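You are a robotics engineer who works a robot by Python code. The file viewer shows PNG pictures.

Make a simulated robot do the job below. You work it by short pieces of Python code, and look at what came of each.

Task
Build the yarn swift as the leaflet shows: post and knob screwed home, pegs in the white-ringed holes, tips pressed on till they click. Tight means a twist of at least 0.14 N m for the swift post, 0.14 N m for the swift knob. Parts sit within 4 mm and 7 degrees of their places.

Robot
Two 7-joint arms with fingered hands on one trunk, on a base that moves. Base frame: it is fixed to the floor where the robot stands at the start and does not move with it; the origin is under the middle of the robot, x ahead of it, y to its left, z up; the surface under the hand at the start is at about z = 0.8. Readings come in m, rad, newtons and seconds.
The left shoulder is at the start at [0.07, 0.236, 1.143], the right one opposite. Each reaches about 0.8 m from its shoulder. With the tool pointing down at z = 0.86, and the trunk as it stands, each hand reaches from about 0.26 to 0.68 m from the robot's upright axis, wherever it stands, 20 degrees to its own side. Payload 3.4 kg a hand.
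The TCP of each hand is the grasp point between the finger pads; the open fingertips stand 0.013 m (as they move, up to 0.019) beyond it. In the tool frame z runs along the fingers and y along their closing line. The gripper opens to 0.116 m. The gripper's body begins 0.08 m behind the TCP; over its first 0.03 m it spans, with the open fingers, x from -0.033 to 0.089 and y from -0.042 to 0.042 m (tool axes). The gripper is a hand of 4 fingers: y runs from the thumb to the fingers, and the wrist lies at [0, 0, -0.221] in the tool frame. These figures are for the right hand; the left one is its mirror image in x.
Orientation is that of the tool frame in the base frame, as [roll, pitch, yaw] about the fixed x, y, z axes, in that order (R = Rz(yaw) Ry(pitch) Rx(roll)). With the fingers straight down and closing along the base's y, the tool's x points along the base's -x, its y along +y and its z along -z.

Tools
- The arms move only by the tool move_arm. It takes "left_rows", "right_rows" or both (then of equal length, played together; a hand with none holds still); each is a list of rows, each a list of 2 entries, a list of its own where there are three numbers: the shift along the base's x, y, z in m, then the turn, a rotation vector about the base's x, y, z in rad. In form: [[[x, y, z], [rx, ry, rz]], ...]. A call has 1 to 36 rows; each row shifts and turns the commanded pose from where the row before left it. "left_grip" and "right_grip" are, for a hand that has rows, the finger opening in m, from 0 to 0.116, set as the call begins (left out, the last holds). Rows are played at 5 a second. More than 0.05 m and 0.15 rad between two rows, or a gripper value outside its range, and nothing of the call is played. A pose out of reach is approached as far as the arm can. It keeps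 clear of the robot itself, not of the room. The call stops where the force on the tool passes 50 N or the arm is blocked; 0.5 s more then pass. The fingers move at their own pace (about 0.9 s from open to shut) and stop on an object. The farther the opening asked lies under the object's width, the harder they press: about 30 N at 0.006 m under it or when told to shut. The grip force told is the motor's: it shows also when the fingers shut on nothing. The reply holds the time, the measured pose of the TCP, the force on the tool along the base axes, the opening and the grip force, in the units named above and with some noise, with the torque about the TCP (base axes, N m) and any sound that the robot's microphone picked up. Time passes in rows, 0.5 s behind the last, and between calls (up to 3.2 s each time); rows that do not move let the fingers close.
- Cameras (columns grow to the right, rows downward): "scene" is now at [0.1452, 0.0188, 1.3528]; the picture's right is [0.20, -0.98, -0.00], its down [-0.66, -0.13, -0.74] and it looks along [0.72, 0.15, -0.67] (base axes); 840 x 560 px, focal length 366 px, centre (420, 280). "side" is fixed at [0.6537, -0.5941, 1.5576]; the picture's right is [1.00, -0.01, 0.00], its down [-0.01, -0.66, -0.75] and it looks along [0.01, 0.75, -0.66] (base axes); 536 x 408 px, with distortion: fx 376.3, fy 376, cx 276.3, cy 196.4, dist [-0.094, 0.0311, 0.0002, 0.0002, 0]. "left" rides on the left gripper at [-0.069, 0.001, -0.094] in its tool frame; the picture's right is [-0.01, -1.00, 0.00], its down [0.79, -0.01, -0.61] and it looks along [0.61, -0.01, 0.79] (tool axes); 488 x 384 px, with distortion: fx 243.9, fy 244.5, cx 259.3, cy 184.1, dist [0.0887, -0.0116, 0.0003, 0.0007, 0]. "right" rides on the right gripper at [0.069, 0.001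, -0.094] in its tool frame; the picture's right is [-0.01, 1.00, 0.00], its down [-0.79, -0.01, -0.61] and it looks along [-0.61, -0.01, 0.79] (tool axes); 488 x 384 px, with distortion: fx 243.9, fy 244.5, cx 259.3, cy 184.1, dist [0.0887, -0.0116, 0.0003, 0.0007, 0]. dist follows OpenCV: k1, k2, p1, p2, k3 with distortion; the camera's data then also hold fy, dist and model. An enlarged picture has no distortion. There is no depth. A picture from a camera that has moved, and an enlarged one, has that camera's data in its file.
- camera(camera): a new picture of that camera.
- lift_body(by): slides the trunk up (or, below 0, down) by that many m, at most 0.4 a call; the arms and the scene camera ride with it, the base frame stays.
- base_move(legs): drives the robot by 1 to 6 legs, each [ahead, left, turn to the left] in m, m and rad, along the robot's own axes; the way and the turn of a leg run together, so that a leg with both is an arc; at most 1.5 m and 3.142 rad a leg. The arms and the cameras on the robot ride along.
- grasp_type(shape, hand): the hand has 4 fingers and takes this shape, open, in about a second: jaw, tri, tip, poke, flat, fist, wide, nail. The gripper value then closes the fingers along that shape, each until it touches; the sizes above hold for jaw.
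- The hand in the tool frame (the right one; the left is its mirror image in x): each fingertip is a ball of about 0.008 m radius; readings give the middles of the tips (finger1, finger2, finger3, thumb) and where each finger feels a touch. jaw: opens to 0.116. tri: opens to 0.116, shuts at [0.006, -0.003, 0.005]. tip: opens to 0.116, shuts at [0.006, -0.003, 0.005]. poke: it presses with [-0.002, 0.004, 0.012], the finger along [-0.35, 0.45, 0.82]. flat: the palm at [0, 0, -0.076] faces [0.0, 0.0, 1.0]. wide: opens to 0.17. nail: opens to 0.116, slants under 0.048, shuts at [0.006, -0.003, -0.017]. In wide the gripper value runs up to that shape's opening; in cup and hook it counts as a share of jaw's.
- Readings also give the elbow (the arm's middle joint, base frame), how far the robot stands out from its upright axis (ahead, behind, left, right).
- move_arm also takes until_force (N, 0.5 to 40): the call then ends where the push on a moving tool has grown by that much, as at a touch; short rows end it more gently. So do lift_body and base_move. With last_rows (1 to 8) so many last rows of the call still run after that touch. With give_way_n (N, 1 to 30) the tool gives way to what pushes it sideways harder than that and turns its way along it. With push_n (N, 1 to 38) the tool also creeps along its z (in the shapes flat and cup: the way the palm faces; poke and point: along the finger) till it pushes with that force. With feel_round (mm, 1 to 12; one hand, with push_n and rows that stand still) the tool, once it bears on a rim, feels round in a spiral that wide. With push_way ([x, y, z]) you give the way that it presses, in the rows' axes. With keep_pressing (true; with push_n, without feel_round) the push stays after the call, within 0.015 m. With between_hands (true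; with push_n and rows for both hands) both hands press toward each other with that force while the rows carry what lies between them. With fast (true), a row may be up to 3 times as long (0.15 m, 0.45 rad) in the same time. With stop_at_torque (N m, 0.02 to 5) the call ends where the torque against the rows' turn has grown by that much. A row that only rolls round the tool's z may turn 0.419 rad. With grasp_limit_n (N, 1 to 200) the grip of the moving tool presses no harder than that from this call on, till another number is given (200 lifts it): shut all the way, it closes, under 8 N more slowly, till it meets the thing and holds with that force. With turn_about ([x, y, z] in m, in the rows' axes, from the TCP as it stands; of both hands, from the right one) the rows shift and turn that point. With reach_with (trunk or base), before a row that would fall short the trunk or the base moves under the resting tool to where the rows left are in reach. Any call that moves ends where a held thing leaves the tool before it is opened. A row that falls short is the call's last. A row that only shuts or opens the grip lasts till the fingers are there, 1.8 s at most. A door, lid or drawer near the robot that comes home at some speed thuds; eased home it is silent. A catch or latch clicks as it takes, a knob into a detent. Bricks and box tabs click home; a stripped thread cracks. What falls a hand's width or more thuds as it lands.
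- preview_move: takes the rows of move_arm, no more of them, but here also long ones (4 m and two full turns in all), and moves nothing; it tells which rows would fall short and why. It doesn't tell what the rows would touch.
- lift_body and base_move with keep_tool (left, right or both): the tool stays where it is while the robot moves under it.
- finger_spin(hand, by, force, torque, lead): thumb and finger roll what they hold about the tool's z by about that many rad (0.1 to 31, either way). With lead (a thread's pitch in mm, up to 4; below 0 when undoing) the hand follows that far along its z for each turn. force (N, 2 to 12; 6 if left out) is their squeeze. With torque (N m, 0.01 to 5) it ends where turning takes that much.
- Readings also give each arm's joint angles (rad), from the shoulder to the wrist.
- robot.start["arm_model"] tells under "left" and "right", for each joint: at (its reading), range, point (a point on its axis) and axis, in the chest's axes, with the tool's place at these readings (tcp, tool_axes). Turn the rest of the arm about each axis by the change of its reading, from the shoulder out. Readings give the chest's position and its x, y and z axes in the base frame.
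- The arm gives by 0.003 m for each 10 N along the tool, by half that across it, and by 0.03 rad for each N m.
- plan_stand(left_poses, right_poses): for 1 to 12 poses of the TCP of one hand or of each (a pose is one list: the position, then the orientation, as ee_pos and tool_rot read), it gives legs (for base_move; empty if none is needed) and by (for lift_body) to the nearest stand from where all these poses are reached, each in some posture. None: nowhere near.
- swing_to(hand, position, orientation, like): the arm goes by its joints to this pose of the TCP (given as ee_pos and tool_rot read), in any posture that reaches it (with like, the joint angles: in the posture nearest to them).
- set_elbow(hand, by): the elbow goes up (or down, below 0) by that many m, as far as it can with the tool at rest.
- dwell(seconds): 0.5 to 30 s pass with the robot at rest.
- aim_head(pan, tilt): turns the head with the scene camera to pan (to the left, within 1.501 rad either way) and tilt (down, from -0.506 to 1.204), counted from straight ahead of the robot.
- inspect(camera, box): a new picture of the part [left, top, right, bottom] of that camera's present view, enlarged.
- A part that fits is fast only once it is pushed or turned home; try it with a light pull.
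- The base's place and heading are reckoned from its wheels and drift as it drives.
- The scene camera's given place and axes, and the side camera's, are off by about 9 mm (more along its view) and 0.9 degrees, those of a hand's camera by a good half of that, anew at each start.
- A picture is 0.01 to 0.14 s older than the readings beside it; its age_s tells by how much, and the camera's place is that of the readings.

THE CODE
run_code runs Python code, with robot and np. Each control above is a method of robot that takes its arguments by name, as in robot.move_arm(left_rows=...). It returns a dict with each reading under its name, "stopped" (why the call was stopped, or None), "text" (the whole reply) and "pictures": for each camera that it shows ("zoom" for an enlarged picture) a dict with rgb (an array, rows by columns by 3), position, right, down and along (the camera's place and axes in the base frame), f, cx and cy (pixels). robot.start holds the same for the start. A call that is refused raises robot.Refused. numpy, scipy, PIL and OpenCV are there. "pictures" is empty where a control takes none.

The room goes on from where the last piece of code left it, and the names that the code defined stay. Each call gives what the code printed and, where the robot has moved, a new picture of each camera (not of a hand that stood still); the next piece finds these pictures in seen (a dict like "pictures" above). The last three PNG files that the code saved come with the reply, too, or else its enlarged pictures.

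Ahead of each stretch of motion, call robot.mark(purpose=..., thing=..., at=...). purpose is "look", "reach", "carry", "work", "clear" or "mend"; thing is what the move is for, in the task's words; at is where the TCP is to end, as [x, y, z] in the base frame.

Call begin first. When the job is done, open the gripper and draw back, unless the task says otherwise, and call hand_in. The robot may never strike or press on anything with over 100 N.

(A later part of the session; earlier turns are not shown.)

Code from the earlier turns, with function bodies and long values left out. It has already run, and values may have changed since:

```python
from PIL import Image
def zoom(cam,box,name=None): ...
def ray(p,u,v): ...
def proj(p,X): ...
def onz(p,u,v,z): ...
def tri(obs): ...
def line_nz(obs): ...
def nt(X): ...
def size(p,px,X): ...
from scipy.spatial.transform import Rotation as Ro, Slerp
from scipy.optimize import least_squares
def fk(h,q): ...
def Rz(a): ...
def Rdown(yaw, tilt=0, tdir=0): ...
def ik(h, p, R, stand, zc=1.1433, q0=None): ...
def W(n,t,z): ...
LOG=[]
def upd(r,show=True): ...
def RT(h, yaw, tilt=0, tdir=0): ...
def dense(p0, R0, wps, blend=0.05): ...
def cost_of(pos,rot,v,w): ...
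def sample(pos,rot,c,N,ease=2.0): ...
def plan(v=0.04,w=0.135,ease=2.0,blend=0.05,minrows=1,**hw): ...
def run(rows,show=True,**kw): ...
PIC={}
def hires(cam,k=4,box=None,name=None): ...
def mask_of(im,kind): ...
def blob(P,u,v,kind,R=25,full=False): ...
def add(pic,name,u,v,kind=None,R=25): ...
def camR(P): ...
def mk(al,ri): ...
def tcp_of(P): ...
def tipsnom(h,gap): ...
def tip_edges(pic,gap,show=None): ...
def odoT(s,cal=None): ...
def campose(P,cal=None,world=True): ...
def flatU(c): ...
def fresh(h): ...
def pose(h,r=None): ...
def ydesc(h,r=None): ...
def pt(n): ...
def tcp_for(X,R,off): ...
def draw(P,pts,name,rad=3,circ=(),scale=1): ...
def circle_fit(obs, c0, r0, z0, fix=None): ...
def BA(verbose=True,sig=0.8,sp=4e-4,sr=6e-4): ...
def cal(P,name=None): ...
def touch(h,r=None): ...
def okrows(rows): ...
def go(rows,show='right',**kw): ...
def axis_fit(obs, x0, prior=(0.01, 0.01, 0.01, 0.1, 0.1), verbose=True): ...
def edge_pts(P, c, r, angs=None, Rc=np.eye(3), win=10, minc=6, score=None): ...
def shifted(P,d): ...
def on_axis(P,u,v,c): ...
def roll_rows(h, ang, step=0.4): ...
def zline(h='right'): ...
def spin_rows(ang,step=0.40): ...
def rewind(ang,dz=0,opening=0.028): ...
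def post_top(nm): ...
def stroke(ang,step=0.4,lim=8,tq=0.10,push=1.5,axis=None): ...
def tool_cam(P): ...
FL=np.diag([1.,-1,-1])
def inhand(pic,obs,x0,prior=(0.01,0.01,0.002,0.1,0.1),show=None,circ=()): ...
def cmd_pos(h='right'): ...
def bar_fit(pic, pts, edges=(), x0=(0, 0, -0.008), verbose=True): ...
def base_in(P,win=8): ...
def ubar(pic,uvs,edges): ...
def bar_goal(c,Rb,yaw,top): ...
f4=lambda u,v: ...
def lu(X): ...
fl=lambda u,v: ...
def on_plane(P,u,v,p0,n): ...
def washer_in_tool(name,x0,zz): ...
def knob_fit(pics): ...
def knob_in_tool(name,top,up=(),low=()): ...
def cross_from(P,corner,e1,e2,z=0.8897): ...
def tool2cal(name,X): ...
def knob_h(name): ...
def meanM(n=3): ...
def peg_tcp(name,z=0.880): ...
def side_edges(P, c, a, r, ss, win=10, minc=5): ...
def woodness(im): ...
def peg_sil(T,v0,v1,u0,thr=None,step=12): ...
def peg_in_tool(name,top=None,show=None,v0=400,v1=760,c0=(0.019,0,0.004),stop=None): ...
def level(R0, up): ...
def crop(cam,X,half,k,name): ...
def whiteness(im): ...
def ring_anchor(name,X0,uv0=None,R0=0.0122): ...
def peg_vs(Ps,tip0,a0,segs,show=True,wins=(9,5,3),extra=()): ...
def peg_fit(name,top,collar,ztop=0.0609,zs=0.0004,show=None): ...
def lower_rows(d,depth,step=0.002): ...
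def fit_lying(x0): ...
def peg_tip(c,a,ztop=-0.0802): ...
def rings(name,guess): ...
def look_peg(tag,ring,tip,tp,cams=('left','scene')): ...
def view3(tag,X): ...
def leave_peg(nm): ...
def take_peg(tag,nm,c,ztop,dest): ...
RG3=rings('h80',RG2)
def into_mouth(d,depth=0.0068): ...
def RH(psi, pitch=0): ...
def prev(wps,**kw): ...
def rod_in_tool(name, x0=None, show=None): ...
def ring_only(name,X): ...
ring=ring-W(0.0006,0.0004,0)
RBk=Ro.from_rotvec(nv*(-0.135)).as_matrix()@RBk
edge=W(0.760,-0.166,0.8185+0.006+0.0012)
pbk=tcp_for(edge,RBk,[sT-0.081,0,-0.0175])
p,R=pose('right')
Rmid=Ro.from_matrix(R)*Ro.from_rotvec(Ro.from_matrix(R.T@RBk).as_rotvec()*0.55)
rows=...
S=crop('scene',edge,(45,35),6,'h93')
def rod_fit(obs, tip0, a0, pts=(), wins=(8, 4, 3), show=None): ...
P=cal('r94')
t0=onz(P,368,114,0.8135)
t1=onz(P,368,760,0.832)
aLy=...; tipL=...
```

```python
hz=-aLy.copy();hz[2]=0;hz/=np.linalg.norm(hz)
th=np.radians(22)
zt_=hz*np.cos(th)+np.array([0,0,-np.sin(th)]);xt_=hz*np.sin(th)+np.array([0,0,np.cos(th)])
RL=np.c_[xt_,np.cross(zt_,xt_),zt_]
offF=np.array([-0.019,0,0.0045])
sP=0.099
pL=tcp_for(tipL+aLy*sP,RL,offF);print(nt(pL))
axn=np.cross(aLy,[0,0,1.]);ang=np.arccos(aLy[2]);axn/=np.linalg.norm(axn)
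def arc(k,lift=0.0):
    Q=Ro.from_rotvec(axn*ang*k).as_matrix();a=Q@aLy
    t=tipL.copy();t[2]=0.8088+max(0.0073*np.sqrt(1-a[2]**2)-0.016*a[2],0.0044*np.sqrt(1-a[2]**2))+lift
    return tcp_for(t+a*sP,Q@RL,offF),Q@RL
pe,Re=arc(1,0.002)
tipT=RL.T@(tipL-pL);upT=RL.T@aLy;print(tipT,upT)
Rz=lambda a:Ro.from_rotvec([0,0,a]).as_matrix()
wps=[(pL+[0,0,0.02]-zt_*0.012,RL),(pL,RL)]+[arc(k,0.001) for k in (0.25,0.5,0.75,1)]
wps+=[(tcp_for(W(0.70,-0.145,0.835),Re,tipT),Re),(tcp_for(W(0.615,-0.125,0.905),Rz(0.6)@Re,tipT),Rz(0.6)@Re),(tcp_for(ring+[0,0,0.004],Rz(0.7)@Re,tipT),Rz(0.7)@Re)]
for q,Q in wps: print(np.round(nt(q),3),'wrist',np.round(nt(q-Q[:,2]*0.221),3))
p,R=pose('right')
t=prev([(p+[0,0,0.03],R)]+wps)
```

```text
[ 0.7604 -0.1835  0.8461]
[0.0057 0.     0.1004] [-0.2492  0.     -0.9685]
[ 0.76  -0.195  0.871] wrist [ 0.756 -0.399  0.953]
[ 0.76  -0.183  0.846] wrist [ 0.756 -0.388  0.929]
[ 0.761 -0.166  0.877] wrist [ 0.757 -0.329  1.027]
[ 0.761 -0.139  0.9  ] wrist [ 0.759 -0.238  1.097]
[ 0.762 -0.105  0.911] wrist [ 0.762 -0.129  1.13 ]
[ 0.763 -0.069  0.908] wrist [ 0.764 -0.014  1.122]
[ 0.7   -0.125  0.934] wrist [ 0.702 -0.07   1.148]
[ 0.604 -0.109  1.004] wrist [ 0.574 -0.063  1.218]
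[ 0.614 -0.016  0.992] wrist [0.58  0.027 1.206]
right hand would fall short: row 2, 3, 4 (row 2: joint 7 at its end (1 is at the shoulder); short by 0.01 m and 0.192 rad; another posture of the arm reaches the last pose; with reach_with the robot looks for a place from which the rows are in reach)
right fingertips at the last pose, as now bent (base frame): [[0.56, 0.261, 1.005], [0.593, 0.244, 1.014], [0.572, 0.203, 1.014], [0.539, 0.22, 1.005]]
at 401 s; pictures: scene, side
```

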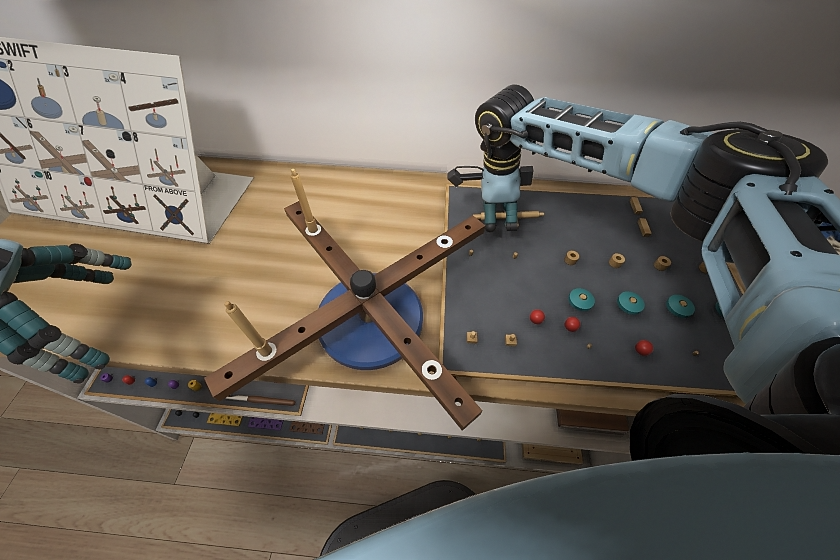

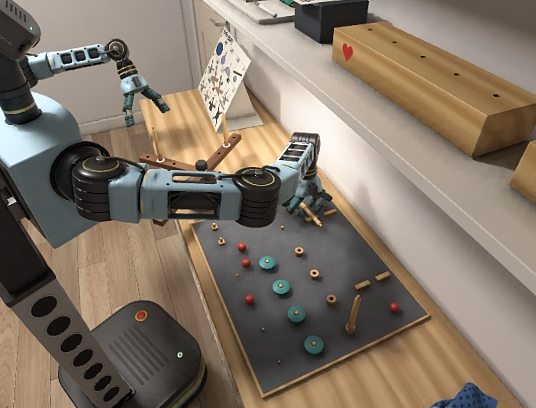

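```python
import inspect as _i
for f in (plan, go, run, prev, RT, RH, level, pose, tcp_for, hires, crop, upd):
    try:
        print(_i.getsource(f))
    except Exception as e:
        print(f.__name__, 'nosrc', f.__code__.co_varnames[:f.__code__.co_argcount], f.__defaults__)
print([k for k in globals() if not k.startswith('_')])
from PIL import Image
for c in ('scene','side','right'):
    r=robot.camera(camera=c)
    Image.fromarray(r['pictures'][c]['rgb']).save(f'now_{c}.png')
print(r['text'])
```

```text
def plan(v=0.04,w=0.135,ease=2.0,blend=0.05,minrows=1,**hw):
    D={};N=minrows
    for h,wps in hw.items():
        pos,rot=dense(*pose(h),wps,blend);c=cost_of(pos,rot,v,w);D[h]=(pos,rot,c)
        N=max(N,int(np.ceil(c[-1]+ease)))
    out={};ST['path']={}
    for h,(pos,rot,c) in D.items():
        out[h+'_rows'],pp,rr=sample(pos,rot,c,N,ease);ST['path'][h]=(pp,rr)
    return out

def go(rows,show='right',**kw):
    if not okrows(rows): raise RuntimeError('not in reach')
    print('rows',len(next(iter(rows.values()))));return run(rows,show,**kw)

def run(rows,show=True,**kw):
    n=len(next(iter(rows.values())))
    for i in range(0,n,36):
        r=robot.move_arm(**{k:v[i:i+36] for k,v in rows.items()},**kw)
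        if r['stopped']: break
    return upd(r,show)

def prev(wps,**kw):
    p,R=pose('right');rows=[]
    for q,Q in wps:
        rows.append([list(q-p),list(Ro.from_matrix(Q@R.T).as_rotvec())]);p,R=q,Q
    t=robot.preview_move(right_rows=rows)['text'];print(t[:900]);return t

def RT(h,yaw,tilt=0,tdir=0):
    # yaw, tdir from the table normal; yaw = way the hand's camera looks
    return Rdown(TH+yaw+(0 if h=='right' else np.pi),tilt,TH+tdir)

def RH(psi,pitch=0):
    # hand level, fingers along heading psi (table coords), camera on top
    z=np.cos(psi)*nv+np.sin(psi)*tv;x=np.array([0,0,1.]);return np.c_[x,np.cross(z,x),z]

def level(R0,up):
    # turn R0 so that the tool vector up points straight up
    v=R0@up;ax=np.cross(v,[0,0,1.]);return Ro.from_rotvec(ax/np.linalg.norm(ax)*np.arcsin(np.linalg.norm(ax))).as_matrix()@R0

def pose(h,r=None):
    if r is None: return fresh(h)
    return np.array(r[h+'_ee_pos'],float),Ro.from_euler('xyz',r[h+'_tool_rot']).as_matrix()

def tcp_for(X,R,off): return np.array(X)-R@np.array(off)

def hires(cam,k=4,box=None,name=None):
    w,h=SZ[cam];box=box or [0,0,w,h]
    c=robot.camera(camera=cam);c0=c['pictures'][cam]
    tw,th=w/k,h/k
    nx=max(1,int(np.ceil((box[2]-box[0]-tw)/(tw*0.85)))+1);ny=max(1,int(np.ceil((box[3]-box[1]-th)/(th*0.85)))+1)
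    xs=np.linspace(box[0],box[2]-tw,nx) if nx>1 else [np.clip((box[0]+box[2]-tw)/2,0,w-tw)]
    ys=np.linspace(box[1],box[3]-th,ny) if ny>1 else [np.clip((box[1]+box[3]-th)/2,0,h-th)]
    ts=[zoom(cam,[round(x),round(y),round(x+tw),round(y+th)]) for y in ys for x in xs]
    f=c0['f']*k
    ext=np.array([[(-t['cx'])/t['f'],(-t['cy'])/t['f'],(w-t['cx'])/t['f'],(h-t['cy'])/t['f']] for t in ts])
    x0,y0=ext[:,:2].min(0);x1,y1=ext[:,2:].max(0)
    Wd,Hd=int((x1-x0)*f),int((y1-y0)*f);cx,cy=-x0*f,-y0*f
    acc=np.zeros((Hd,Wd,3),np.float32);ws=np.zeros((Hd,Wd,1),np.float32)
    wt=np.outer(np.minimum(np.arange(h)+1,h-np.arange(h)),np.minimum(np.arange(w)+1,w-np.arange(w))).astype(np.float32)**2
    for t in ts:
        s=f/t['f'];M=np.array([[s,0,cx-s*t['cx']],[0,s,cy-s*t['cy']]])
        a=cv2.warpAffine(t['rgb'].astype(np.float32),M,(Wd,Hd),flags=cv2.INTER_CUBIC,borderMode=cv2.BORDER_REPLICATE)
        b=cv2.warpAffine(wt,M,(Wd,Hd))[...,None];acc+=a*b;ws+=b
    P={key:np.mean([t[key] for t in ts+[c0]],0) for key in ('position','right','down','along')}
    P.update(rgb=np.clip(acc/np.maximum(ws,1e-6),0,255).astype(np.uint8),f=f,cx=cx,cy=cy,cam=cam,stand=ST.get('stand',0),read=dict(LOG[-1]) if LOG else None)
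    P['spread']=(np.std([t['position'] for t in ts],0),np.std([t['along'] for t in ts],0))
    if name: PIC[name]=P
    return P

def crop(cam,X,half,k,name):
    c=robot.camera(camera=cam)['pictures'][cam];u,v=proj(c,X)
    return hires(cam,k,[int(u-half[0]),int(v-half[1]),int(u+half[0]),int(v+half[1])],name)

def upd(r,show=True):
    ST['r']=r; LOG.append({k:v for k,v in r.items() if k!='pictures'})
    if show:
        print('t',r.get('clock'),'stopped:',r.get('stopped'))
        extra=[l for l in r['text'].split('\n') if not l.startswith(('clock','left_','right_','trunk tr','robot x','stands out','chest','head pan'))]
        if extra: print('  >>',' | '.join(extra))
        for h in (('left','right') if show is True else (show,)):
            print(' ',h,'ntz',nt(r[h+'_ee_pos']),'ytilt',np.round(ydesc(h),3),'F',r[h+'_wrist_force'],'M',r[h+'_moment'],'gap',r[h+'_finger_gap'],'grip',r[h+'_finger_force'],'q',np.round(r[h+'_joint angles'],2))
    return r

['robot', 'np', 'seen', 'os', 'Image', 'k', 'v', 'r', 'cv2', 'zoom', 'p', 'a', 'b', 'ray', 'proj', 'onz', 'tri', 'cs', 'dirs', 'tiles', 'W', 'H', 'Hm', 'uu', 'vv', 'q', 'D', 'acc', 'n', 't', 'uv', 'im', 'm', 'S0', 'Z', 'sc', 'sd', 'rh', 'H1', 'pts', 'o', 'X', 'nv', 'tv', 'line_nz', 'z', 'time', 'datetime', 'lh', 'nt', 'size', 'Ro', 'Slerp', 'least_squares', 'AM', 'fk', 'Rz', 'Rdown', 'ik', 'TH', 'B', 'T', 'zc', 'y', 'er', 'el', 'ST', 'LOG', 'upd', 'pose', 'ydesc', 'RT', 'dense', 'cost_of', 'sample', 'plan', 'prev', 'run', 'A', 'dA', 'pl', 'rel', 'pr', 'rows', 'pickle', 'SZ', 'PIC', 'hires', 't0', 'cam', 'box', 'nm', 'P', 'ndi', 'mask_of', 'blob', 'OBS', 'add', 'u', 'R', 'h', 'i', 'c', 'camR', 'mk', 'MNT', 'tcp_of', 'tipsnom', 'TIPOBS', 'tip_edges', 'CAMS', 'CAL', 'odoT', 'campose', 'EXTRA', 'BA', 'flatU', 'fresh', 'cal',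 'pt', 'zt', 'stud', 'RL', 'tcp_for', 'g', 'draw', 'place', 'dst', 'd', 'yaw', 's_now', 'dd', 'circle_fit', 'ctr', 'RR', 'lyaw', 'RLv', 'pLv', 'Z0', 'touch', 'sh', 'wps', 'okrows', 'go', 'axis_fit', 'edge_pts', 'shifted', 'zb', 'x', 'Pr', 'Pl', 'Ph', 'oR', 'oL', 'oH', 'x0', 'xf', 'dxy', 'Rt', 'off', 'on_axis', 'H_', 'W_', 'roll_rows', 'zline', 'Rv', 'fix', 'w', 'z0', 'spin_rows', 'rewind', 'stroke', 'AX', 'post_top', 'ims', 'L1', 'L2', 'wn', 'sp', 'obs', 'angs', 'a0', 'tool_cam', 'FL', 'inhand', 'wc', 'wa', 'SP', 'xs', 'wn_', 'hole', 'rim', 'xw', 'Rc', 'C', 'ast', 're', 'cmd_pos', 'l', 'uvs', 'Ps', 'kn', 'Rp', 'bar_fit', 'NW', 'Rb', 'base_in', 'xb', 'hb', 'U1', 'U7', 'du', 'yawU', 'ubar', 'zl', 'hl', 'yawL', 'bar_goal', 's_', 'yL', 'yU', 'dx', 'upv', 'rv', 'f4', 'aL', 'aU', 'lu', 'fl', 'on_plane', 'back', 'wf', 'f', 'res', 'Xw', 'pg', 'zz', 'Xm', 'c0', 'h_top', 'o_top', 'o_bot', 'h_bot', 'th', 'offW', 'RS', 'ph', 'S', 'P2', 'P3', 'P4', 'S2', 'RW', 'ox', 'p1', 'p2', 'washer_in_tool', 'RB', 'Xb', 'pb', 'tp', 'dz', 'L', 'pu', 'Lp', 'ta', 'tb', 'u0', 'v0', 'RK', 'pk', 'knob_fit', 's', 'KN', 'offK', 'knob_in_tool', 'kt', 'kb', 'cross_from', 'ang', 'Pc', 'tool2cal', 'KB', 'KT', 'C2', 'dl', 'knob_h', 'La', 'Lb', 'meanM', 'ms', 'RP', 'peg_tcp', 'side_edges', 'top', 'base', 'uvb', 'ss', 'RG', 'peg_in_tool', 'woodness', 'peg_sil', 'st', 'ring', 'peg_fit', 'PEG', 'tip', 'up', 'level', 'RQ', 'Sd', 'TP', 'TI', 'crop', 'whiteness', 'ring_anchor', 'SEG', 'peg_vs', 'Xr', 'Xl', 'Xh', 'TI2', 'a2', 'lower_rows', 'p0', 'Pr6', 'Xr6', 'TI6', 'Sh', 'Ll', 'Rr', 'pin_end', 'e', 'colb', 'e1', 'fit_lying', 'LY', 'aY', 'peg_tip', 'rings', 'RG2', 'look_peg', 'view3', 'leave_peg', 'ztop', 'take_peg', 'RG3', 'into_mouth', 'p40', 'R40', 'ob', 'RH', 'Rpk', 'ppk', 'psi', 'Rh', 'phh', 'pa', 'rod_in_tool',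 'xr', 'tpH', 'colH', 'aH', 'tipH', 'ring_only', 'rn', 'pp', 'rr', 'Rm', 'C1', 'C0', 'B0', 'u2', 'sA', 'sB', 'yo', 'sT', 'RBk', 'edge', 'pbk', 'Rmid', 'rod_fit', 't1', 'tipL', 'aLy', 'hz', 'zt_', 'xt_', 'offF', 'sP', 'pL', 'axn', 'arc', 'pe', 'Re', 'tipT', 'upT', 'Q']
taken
at 401 s; pictures: now_scene.png, now_side.png, now_right.png
```

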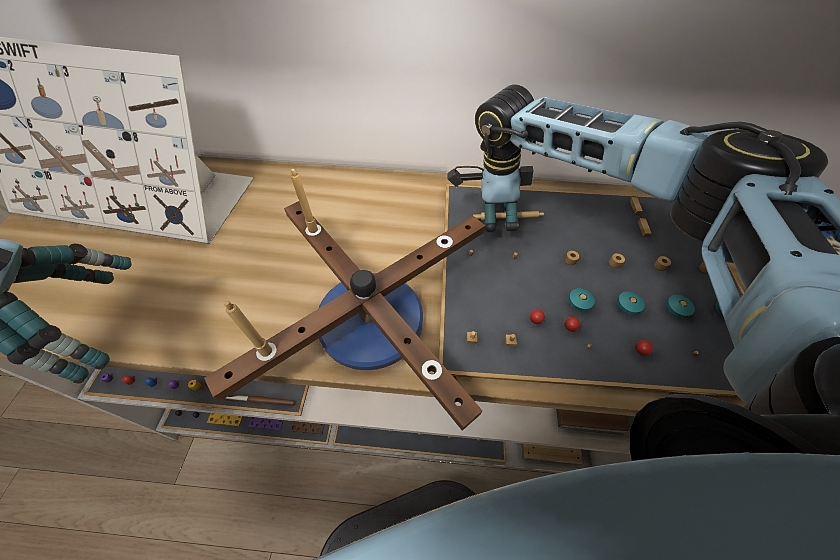

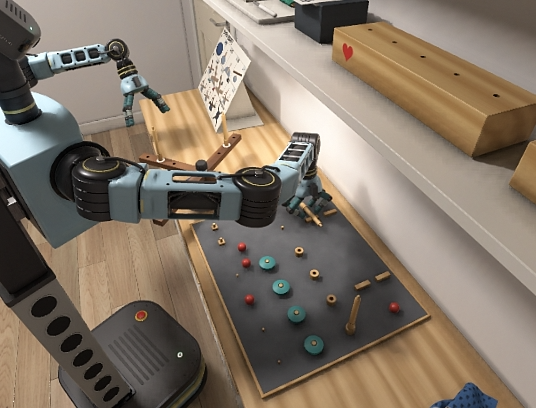

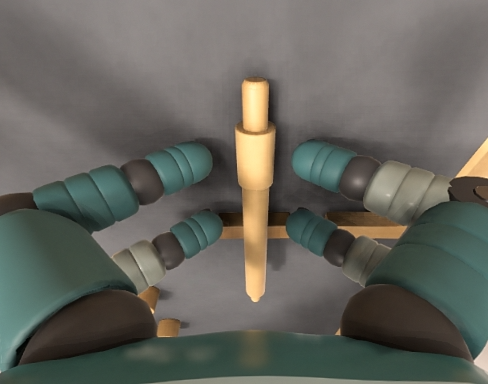

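```python
print(nt(pL),RL,offF,sP,axn,nt(tipL),aLy,tipT,upT)
print(LOG[-1])
for j in robot.start['arm_model']['right']['joints'] if 'joints' in robot.start['arm_model']['right'] else [robot.start['arm_model']['right']]: print(j)
```

```text
[ 0.7604 -0.1835  0.8461] [[-0.1417  0.9257 -0.3506]
 [ 0.3468  0.3782  0.8583]
 [ 0.9272 -0.     -0.3746]] [-0.019   0.      0.0045] 0.099 [-0.9257 -0.3782  0.    ] [ 0.7623 -0.0883  0.8137] [ 0.3749 -0.9177  0.1317] [0.0057 0.     0.1004] [-0.2492  0.     -0.9685]
{'stopped': None, 'text': "clock: 400.9\nleft_ee_pos: [0.2498, 0.5096, 0.9549]\nleft_tool_rot: [-3.139, -0.533, -0.847]\nleft_wrist_force: [0.0, -0.3, -0.5]\nleft_moment: [-0.01, -0.01, -0.02]\nleft_finger_gap: 0.1158\nleft_finger_force: 0.0\nleft_shape: tri\nleft_fingertips: [[-0.0191, 0.0659, 0.0053], [0.0187, 0.0654, 0.0041], [0.0185, -0.066, 0.005], [-0.0197, -0.0653, 0.004]]\nleft_joint angles: [1.452, 1.253, -1.412, 1.796, -1.114, 1.398, 0.408]\nleft_elbow: [-0.1099, 0.4799, 1.1311]\nright_ee_pos: [0.7525, 0.1747, 0.8043]\nright_tool_rot: [-3.138, 0.136, 1.979]\nright_wrist_force: [-1.1, 0.1, 0.1]\nright_moment: [-0.02, 0.01, -0.02]\nright_finger_gap: 0.0297\nright_finger_force: 0.1\nright_shape: nail\nright_fingertips: [[0.019, 0.0229, -0.0166], [-0.0189, 0.0227, -0.0167], [-0.019, -0.0236, -0.0174], [0.0187, -0.0234, -0.0179]]\nright_joint angles: [1.325, 0.824, -1.548, 1.223, -1.765, 1.464, -2.302]\nright_elbow: [0.6175, -0.0679, 1.0931]\nright joints allow a turn about the tool's z of: [5.411, -0.698]\ntrunk travel left (down, up): [-0.647, 0.293]\nrobot x, y, heading: [0.1259, 0.0077, 0.825]\nstands out: [0.627, 0.263, 0.552, 0.478]\nchest position: [0.1266, 0.0169, 1.1409]\nchest axes: [[0.6791, 0.734, -0.0029], [-0.734, 0.6791, -0.0002], [0.0018, 0.0022, 1.0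]]\nhead pan, tilt: [-0.353, 0.949]", 'clock': 400.9, 'left_ee_pos': [0.2498, 0.5096, 0.9549], 'left_tool_rot': [-3.139, -0.533, -0.847], 'left_wrist_force': [0.0, -0.3, -0.5], 'left_moment': [-0.01, -0.01, -0.02], 'left_finger_gap': 0.1158, 'left_finger_force': 0.0, 'left_shape': 'tri', 'left_fingertips': [[-0.0191, 0.0659, 0.0053], [0.0187, 0.0654, 0.0041], [0.0185, -0.066, 0.005], [-0.0197, -0.0653, 0.004]], 'left_joint angles': [1.452, 1.253, -1.412, 1.796, -1.114, 1.398, 0.408], 'left_elbow': [-0.1099, 0.4799, 1.1311], 'right_ee_pos': [0.7525, 0.1747, 0.8043], 'right_tool_rot': [-3.138, 0.136, 1.979], 'right_wrist_force': [-1.1, 0.1, 0.1], 'right_moment': [-0.02, 0.01, -0.02], 'right_finger_gap': 0.0297, 'right_finger_force': 0.1, 'right_shape': 'nail', 'right_fingertips': [[0.019, 0.0229, -0.0166], [-0.0189, 0.0227, -0.0167], [-0.019, -0.0236, -0.0174], [0.0187, -0.0234, -0.0179]], 'right_joint angles': [1.325, 0.824, -1.548, 1.223, -1.765, 1.464, -2.302], 'right_elbow': [0.6175, -0.0679, 1.0931], "right joints allow a turn about the tool's z of": [5.411, -0.698], 'trunk travel left (down, up)': [-0.647, 0.293], 'robot x, y, heading': [0.1259, 0.0077, 0.825], 'stands out': [0.627, 0.263, 0.552, 0.478], 'chest position': [0.1266, 0.0169, 1.1409], 'chest axes': [[0.6791, 0.734, -0.0029], [-0.734, 0.6791, -0.0002], [0.0018, 0.0022, 1.0]], 'head pan, tilt': [-0.353, 0.949]}
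{'at': [1.61216, 0.4311, -1.15087, 1.23308, -1.68861, 1.99264, 2.35602], 'range': [[-1.15192, 2.96706], [-0.40143, 2.56563], [-2.56563, 2.56563], [0.03491, 2.51327], [-2.86234, 2.86234], [-2.00713, 2.00713], [-3.00197, 3.00197]], 'point': [[0.0665, -0.1696, 0.0002], [0.0665, -0.2365, 0.0002], [0.141, -0.2708, 0.0035], [0.3252, -0.327, 0.0234], [0.4088, -0.2836, 0.0606], [0.5416, -0.1507, 0.146], [0.5419, -0.1506, 0.091]], 'axis': [[0.0, -1.0, -0.0003], [0.0443, 0.0003, -0.999], [0.9076, -0.4178, 0.0402], [-0.2106, -0.3706, 0.9046], [0.6433, 0.6442, 0.4137], [-0.7062, 0.708, -0.0043], [0.0063, 0.0003, -1.0]], 'slides': [False, False, False, False, False, False, False], 'tcp': [0.5429, -0.1506, -0.0754], 'tool_axes': [[-1.0, 0.0012, -0.0063], [0.0012, 1.0, 0.0003], [0.0063, 0.0003, -1.0]]}
at 401 s; pictures: none, as the robot has not moved
```

```python
def RLay(theta,phi):
    h=-aLy.copy();h[2]=0;h/=np.linalg.norm(h)
    z=h*np.cos(theta)+np.array([0,0,-np.sin(theta)]);x=h*np.sin(theta)+np.array([0,0,np.cos(theta)])
    return Ro.from_rotvec(-aLy*phi).as_matrix()@np.c_[x,np.cross(z,x),z]
print(np.round(RLay(np.radians(22),0)-RL,3))
p,R=pose('right')
import io,contextlib
for thd in (22,28,34,40):
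    for phi in (-0.25,-0.15,0,0.15,0.25):
        Q=RLay(np.radians(thd),phi);q=tcp_for(tipL+aLy*sP,Q,offF)
        with contextlib.redirect_stdout(io.StringIO()):
            t=prev([(p+[0,0,0.03],R),(q+[0,0,0.02],Q),(q,Q)])
        print(thd,phi,nt(q),t[:330].replace('\n',' '))
```

```text
[[0. 0. 0.]
 [0. 0. 0.]
 [0. 0. 0.]]
22 -0.25 [ 0.7556 -0.1834  0.8455] right hand would fall short: row 2, 3 (row 2: joint 7 at its end (1 is at the shoulder); short by 0.016 m and 0.384 rad; another posture of the arm reaches the last pose; with reach_with the robot looks for a place from which the rows are in reach) right fingertips at the last pose, as now bent (base frame): [[0.784, 0.131, 0.87
22 -0.15 [ 0.7575 -0.1834  0.8459] right hand would fall short: row 2, 3 (row 2: joint 7 at its end (1 is at the shoulder); short by 0.013 m and 0.314 rad; another posture of the arm reaches the last pose; with reach_with the robot looks for a place from which the rows are in reach) right fingertips at the last pose, as now bent (base frame): [[0.789, 0.132, 0.87
22 0 [ 0.7604 -0.1835  0.8461] right hand would fall short: row 2, 3 (row 2: joint 7 at its end (1 is at the shoulder); short by 0.008 m and 0.192 rad; another posture of the arm reaches the last pose; with reach_with the robot looks for a place from which the rows are in reach) right fingertips at the last pose, as now bent (base frame): [[0.795, 0.135, 0.87
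22 0.15 [ 0.7633 -0.1836  0.8459] right hand would fall short: row 3 (row 3: joint 7 at its end (1 is at the shoulder); short by 0.017 m and 0.035 rad; another posture of the arm reaches the last pose; with reach_with the robot looks for a place from which the rows are in reach) right fingertips at the last pose, as now bent (base frame): [[0.801, 0.136, 0.867],
22 0.25 [ 0.7652 -0.1836  0.8455] right hand would fall short: row 3 (row 3: joint 7 at its end (1 is at the shoulder); short by 0.009 m and 0.0 rad; another posture of the arm reaches the last pose; with reach_with the robot looks for a place from which the rows are in reach) right fingertips at the last pose, as now bent (base frame): [[0.804, 0.137, 0.864], [
28 -0.25 [ 0.7556 -0.1814  0.8451] right hand would fall short: row 2, 3 (row 2: joint 7 at its end (1 is at the shoulder); short by 0.016 m and 0.401 rad; another posture of the arm reaches the last pose; with reach_with the robot looks for a place from which the rows are in reach) right fingertips at the last pose, as now bent (base frame): [[0.782, 0.135, 0.87
28 -0.15 [ 0.7575 -0.1814  0.8455] right hand would fall short: row 2, 3 (row 2: joint 7 at its end (1 is at the shoulder); short by 0.01 m and 0.227 rad; another posture of the arm reaches the last pose; with reach_with the robot looks for a place from which the rows are in reach) right fingertips at the last pose, as now bent (base frame): [[0.787, 0.137, 0.874
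28 0 [ 0.7604 -0.1815  0.8457] right hand would fall short: row 2, 3 (row 2: joint 7 at its end (1 is at the shoulder); short by 0.004 m and 0.07 rad; another posture of the arm reaches the last pose; with reach_with the robot looks for a place from which the rows are in reach) right fingertips at the last pose, as now bent (base frame): [[0.793, 0.139, 0.871
28 0.15 [ 0.7633 -0.1816  0.8455] right hand would fall short: row 3 (row 3: joint 7 at its end (1 is at the shoulder); short by 0.009 m and 0.0 rad; another posture of the arm reaches the last pose; with reach_with the robot looks for a place from which the rows are in reach) right fingertips at the last pose, as now bent (base frame): [[0.799, 0.141, 0.867], [
28 0.25 [ 0.7652 -0.1816  0.8451] every row is in reach right fingertips at the last pose, as now bent (base frame): [[0.803, 0.142, 0.864], [0.801, 0.122, 0.832], [0.76, 0.107, 0.843], [0.761, 0.126, 0.875]]
34 -0.25 [ 0.7558 -0.1795  0.8445] right hand would fall short: row 2, 3 (row 2: joint 7 at its end (1 is at the shoulder); short by 0.007 m and 0.175 rad; another posture of the arm reaches the last pose; with reach_with the robot looks for a place from which the rows are in reach) right fingertips at the last pose, as now bent (base frame): [[0.78, 0.139, 0.875
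34 -0.15 [ 0.7576 -0.1795  0.8448] right hand would fall short: row 2, 3 (row 2: joint 7 at its end (1 is at the shoulder); short by 0.005 m and 0.122 rad; another posture of the arm reaches the last pose; with reach_with the robot looks for a place from which the rows are in reach) right fingertips at the last pose, as now bent (base frame): [[0.785, 0.141, 0.87
34 0 [ 0.7605 -0.1795  0.845 ] right hand would fall short: row 3 (row 3: joint 7 at its end (1 is at the shoulder); short by 0.014 m and 0.0 rad; another posture of the arm reaches the last pose; with reach_with the robot looks for a place from which the rows are in reach) right fingertips at the last pose, as now bent (base frame): [[0.791, 0.143, 0.871], [
34 0.15 [ 0.7633 -0.1796  0.8448] every row is in reach right fingertips at the last pose, as now bent (base frame): [[0.797, 0.145, 0.867], [0.801, 0.123, 0.836], [0.758, 0.107, 0.843], [0.755, 0.129, 0.874]]
34 0.25 [ 0.7652 -0.1797  0.8445] every row is in reach right fingertips at the last pose, as now bent (base frame): [[0.801, 0.146, 0.864], [0.801, 0.123, 0.834], [0.76, 0.108, 0.845], [0.759, 0.131, 0.875]]
40 -0.25 [ 0.756  -0.1776  0.8437] right hand would fall short: row 2, 3 (row 2: joint 7 at its end (1 is at the shoulder); short by 0.003 m and 0.052 rad; another posture of the arm reaches the last pose; with reach_with the robot looks for a place from which the rows are in reach) right fingertips at the last pose, as now bent (base frame): [[0.779, 0.143, 0.87
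40 -0.15 [ 0.7578 -0.1776  0.844 ] right hand would fall short: row 3 (row 3: joint 7 at its end (1 is at the shoulder); short by 0.016 m and 0.017 rad; another posture of the arm reaches the last pose; with reach_with the robot looks for a place from which the rows are in reach) right fingertips at the last pose, as now bent (base frame): [[0.783, 0.145, 0.873],
40 0 [ 0.7605 -0.1776  0.8442] every row is in reach right fingertips at the last pose, as now bent (base frame): [[0.79, 0.147, 0.87], [0.799, 0.125, 0.841], [0.757, 0.107, 0.841], [0.747, 0.13, 0.87]]
40 0.15 [ 0.7633 -0.1777  0.844 ] every row is in reach right fingertips at the last pose, as now bent (base frame): [[0.796, 0.149, 0.867], [0.801, 0.125, 0.838], [0.758, 0.108, 0.844], [0.753, 0.133, 0.873]]
40 0.25 [ 0.7651 -0.1778  0.8437] every row is in reach right fingertips at the last pose, as now bent (base frame): [[0.799, 0.15, 0.863], [0.801, 0.125, 0.835], [0.759, 0.109, 0.846], [0.758, 0.135, 0.874]]
at 401 s; pictures: scene, side
```

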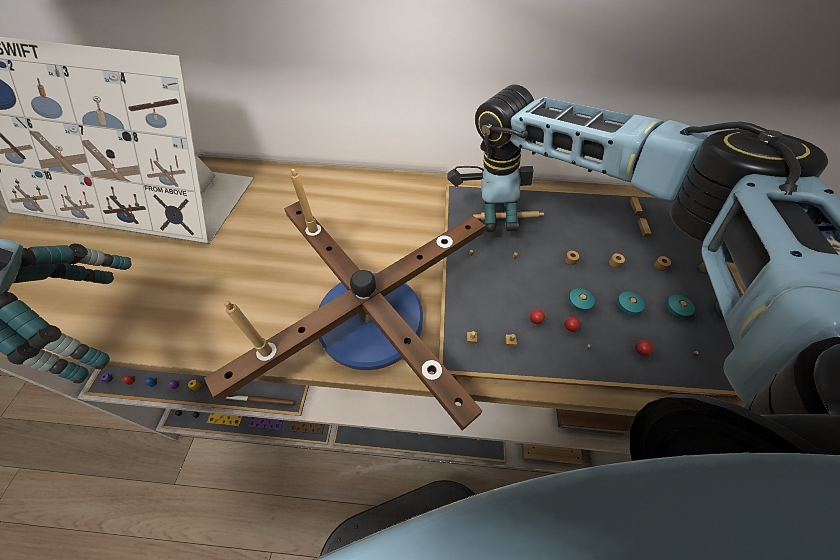

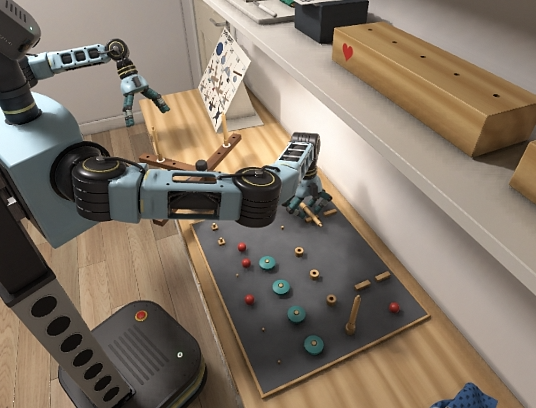

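```python
S=hires('scene',1,None,'sNow');S=cal('sNow')
for uv in ((470,181),(380,172),(600,192)): print('table back edge',nt(onz(S,*uv,0.801)))
RL=RLay(np.radians(42),0.0);pL=tcp_for(tipL+aLy*sP,RL,offF)
ang=np.arccos(aLy[2]);ax_=np.cross(aLy,[0,0,1.]);print('axn check',ax_/np.linalg.norm(ax_),axn,ang)
pe,Re=arc(1,0.004);tipT=RL.T@(tipL-pL);upT=RL.T@aLy;print(tipT,upT,nt(pe))
ring=RG3['FR'];print(nt(ring))
for dy in (0.4,0.7,1.0):
    Rf=Rz(dy)@Re
    wps=[(p+[0,0,0.03],R),(pL+[0,0,0.025],RL),(pL+W(0.003,0,-0.003),RL)]+[arc(k,0.004*k) for k in (0.25,0.5,0.75,1)]
    wps+=[(tcp_for(W(0.73,-0.115,0.86),Rz(dy*0.3)@Re,tipT),Rz(dy*0.3)@Re),(tcp_for(W(0.67,-0.09,0.905),Rz(dy*0.8)@Re,tipT),Rz(dy*0.8)@Re),(tcp_for(ring+[0,0,0.01],Rf,tipT),Rf),(tcp_for(ring-[0,0,0.016],Rf,tipT),Rf)]
    prev(wps)
    for q,Q in wps[5:]: print('  tcp',nt(q),'wrist',nt(q-Q[:,2]*0.221),'cam',nt(q+Q@[0.089,0,-0.094]))
```

```text
table back edge [ 0.8828 -0.0867  0.801 ]
table back edge [0.8982 0.1121 0.801 ]
table back edge [ 0.8678 -0.3639  0.801 ]
axn check [-0.9257 -0.3782  0.    ] [-0.9257 -0.3782  0.    ] 1.4386860578314644
[ 0.037  -0.      0.0862] [-0.5654  0.     -0.8248] [ 0.7627 -0.0701  0.9048]
[ 0.6261 -0.0306  0.8897]
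every row is in reach
right fingertips at the last pose, as now bent (base frame): [[0.572, 0.268, 0.97], [0.594, 0.246, 0.991], [0.562, 0.213, 0.991], [0.539, 0.235, 0.97]]
  tcp [ 0.762  -0.1036  0.9058] wrist [ 0.7631 -0.0508  1.1204] cam [0.7642 0.0053 0.9759]
  tcp [ 0.7627 -0.0701  0.9048] wrist [0.7652 0.0549 1.0871] cam [0.7652 0.0565 0.932 ]
  tcp [ 0.7282 -0.0969  0.952 ] wrist [0.7157 0.0275 1.1343] cam [0.7156 0.0291 0.9792]
  tcp [ 0.6646 -0.0726  0.997 ] wrist [0.6277 0.0468 1.1793] cam [0.6272 0.0483 1.0242]
  tcp [ 0.6193 -0.0137  0.9917] wrist [0.573  0.1024 1.174 ] cam [0.5724 0.1039 1.0189]
  tcp [ 0.6193 -0.0137  0.9657] wrist [0.573  0.1024 1.148 ] cam [0.5724 0.1039 0.9929]
every row is in reach
right fingertips at the last pose, as now bent (base frame): [[0.559, 0.262, 0.97], [0.586, 0.247, 0.991], [0.565, 0.206, 0.991], [0.537, 0.221, 0.97]]
  tcp [ 0.762  -0.1036  0.9058] wrist [ 0.7631 -0.0508  1.1204] cam [0.7642 0.0053 0.9759]
  tcp [ 0.7627 -0.0701  0.9048] wrist [0.7652 0.0549 1.0871] cam [0.7652 0.0565 0.932 ]
  tcp [ 0.7266 -0.0971  0.952 ] wrist [0.703  0.0256 1.1343] cam [0.7027 0.0272 0.9792]
  tcp [ 0.6606 -0.0744  0.997 ] wrist [0.5964 0.0328 1.1793] cam [0.5956 0.0342 1.0242]
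  tcp [ 0.6146 -0.0164  0.9917] wrist [0.5361 0.0808 1.174 ] cam [0.5351 0.082  1.0189]
  tcp [ 0.6146 -0.0164  0.9657] wrist [0.5361 0.0808 1.148 ] cam [0.5351 0.082  0.9929]
every row is in reach
right fingertips at the last pose, as now bent (base frame): [[0.548, 0.251, 0.97], [0.579, 0.246, 0.991], [0.571, 0.201, 0.991], [0.54, 0.206, 0.97]]
  tcp [ 0.762  -0.1036  0.9058] wrist [ 0.7631 -0.0508  1.1204] cam [0.7642 0.0053 0.9759]
  tcp [ 0.7627 -0.0701  0.9048] wrist [0.7652 0.0549 1.0871] cam [0.7652 0.0565 0.932 ]
  tcp [ 0.725  -0.0975  0.952 ] wrist [0.6905 0.0226 1.1343] cam [0.69   0.0241 0.9792]
  tcp [ 0.6572 -0.077   0.997 ] wrist [0.5693 0.0118 1.1793] cam [0.5682 0.0129 1.0242]
  tcp [ 0.611  -0.0204  0.9917] wrist [0.5072 0.0492 1.174 ] cam [0.5059 0.0501 1.0189]
  tcp [ 0.611  -0.0204  0.9657] wrist [0.5072 0.0492 1.148 ] cam [0.5059 0.0501 0.9929]
at 401 s; pictures: scene, side, 1875_zoom.png
```

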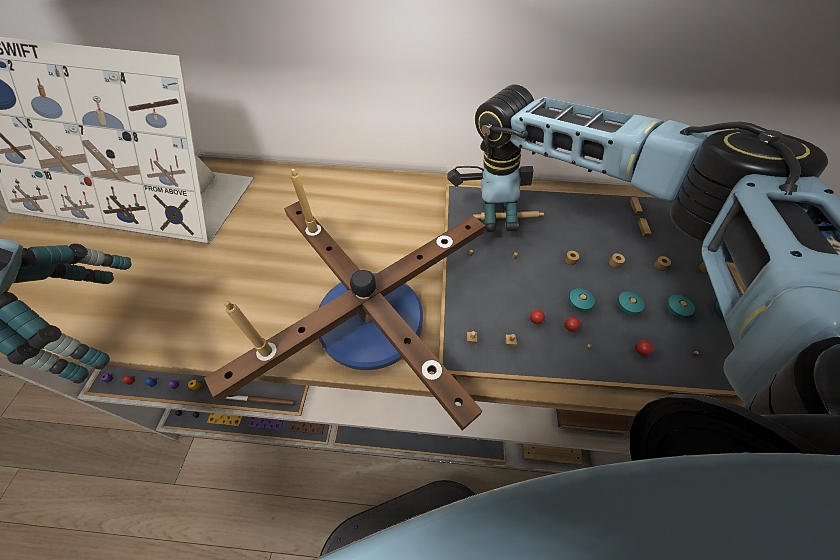

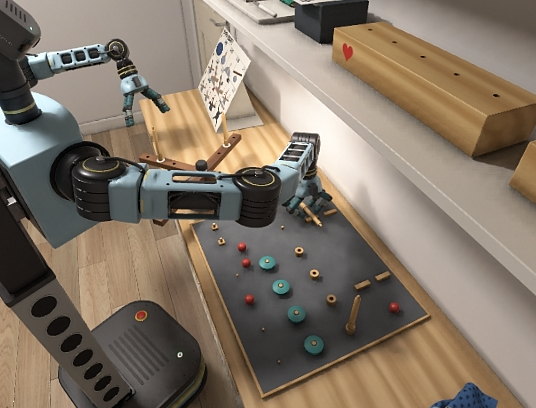

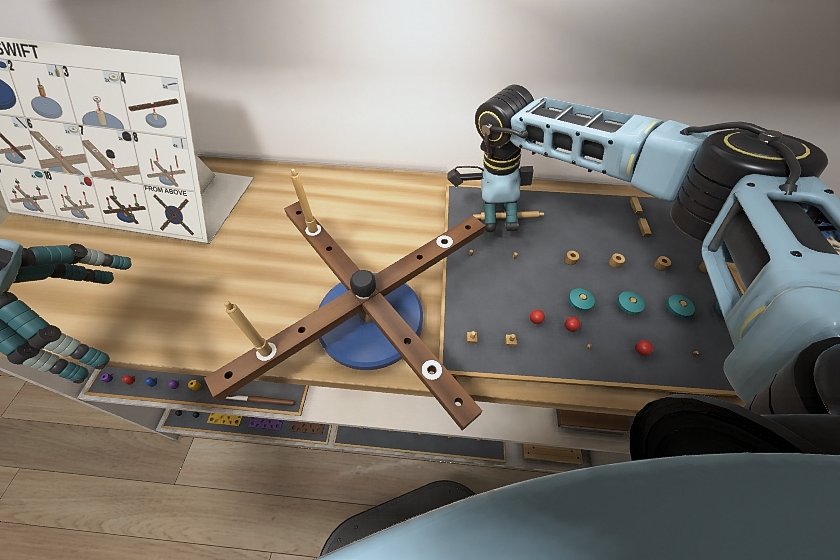

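```python
robot.mark(purpose='mend',thing='peg',at=[float(v) for v in pL])
p,R=pose('right')
r=go(plan(v=0.03,w=0.13,right=[(p+[0,0,0.028],R,0.012),(pL+[0,0,0.024],RL)]))
r=upd(robot.grasp_type(shape='jaw',hand='right'),'right')
r=go(plan(v=0.008,minrows=4,right=[(pL+[0,0,0.008],RL)]),right_grip=0.032);touch('right')
P=hires('right',3,[130,20,390,350],'rq1');Image.fromarray(P['rgb']).save('a.png')
P=crop('scene',tipL+aLy*0.07,(60,40),6,'hq1');Image.fromarray(P['rgb']).save('b.png')
P=crop('side',tipL+aLy*0.07,(40,30),6,'sq1');Image.fromarray(P['rgb']).save('c.png')
```

```text
rows 11
t 403.6 stopped: None
  >> right joints allow a turn about the tool's z of: [6.109, 0.0]
  right ntz [ 0.7596 -0.1767  0.8675] ytilt [-1.589  0.016  0.742] F [0.3, -0.6, -0.4] M [0.01, -0.01, -0.02] gap 0.0297 grip 0.2 q [ 0.73  1.22 -0.83  1.23 -0.96  1.2  -3.01]
t 404.5 stopped: None
  right ntz [ 0.7596 -0.1764  0.8675] ytilt [-1.589  0.016  0.742] F [0.5, -0.1, 0.2] M [-0.01, 0.01, 0.0] gap 0.1129 grip 0.2 q [ 0.74  1.22 -0.83  1.23 -0.96  1.2  -3.01]
rows 5
t 406.1 stopped: None
  >> right joints allow a turn about the tool's z of: [6.109, 0.0]
  right ntz [ 0.7603 -0.177   0.8519] ytilt [-1.59   0.012  0.747] F [-0.2, -0.3, -0.3] M [0.02, -0.01, -0.01] gap 0.0318 grip 0.0 q [ 0.62  1.15 -0.66  1.19 -1.04  1.24 -3.02]
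  tips [[0.0193, 0.0232, 0.0054], [-0.0188, 0.0238, 0.0055], [-0.0198, -0.0236, 0.0053], [0.0187, -0.0234, 0.0038]] | []
at 406 s; pictures: scene, right, side, a.png, b.png, c.png
```

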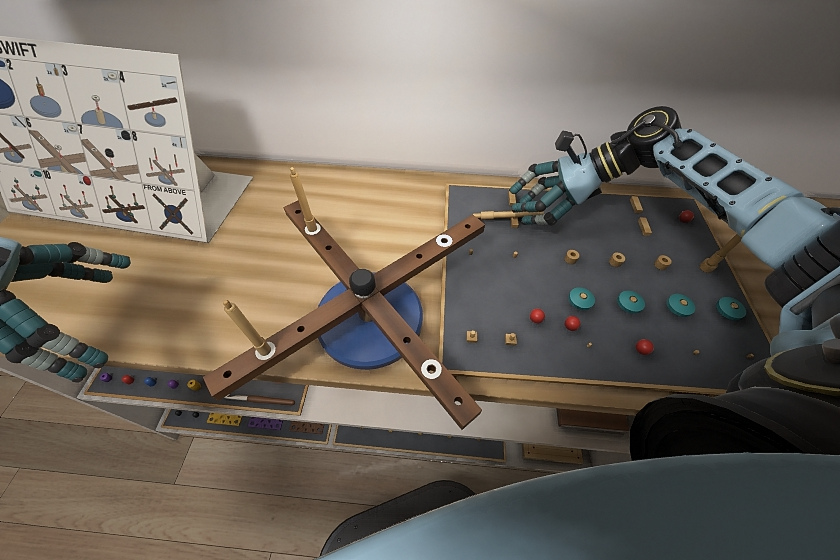

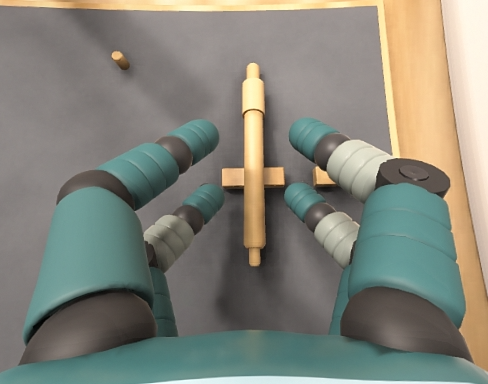

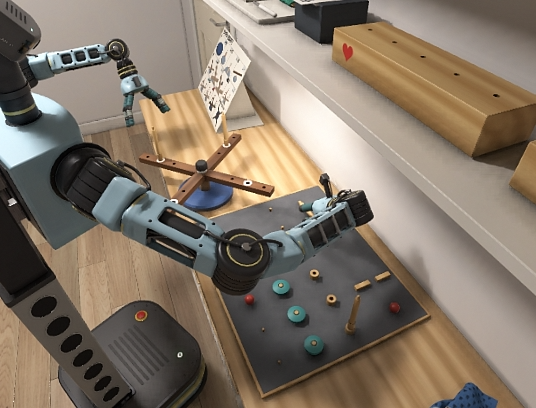

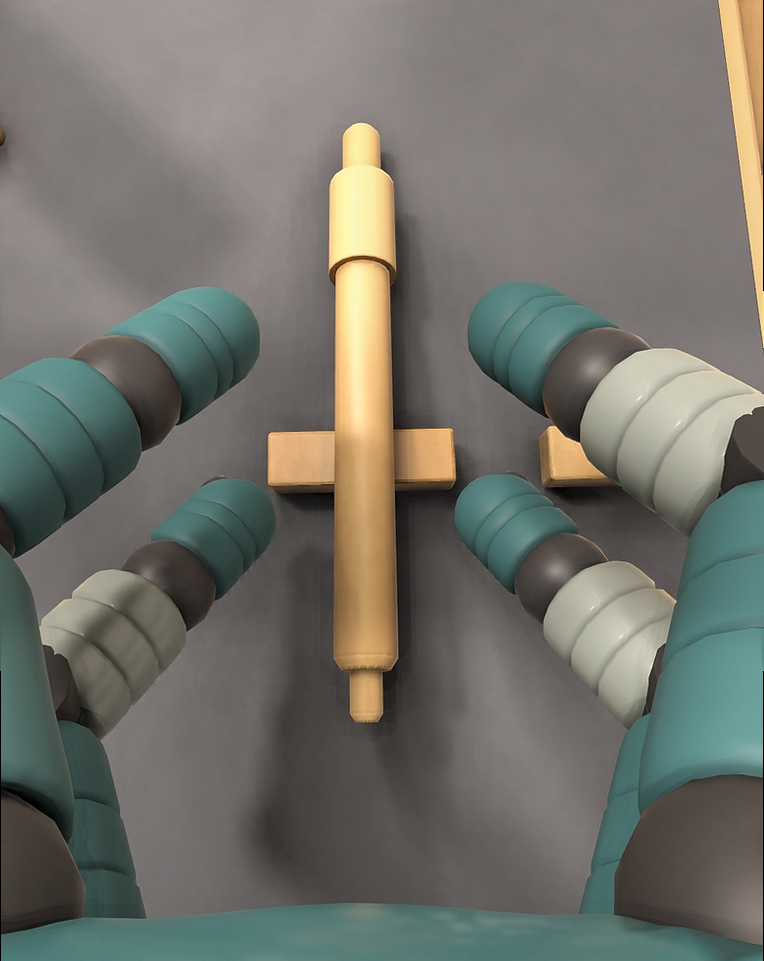

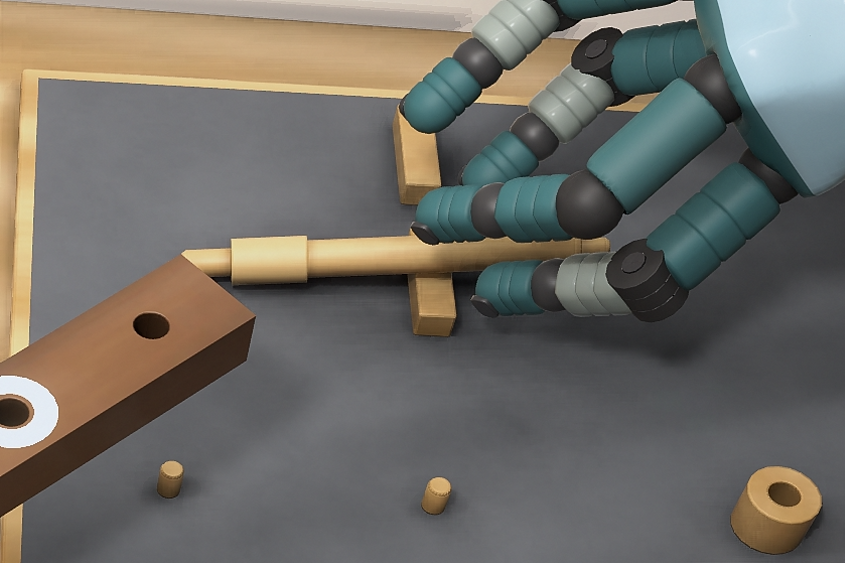

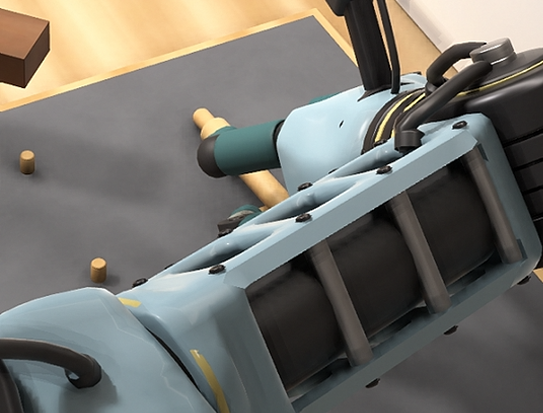

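```python
Pq=cal('rq1')
Rc=Ro.align_vectors([aLy],[[0,0,1]])[0].as_matrix()
circs=lambda tip,a:[(tip+a*s,r_,Ro.align_vectors([a],[[0,0,1]])[0].as_matrix()) for s,r_ in ((0.001,0.0044),(0.016,0.0073),(0.039,0.0073),(0.1223,0.006),(0.134,0.0021))]
draw(Pq,[],'b.png',circ=circs(tipL,aLy),scale=1.5)
T=tool_cam(PIC['rq1']);p,R=pose('right')
t0_=FL@(R.T@(tipL-p));a0_=FL@(R.T@aLy);print('prior in tool',FL@t0_,FL@a0_)
segs=[(0.004,0.013,0.0044),(0.019,0.036,0.0073),(0.044,0.070,0.006),(0.088,0.118,0.006)]
tq,aq=rod_fit([(T,segs)],t0_,a0_)
draw(T,[],'a.png',circ=circs(tq,aq),scale=1.5)
tq,aq=FL@tq,FL@aq;print('fit in tool',tq,aq)
s=(offF-tq)@aq;print('s',s,'miss',tq+aq*s-offF,'world',nt(R@(tq+aq*s-offF)))
```

```text
prior in tool [0.0311 0.0004 0.0914] [-0.5611 -0.0016 -0.8278]
 rod tip [ 0.029  -0.0125 -0.0911] axis [-0.5188  0.2245  0.8249] n 56 res [0.3 1. ]
fit in tool [ 0.0316 -0.0001  0.0911] [-0.5653 -0.0002 -0.8249]
s 0.10000979812513028 miss [-0.006  -0.0001  0.0041] world [-0.0001 -0.0009 -0.0072]
at 406 s; pictures: b.png, a.png
```

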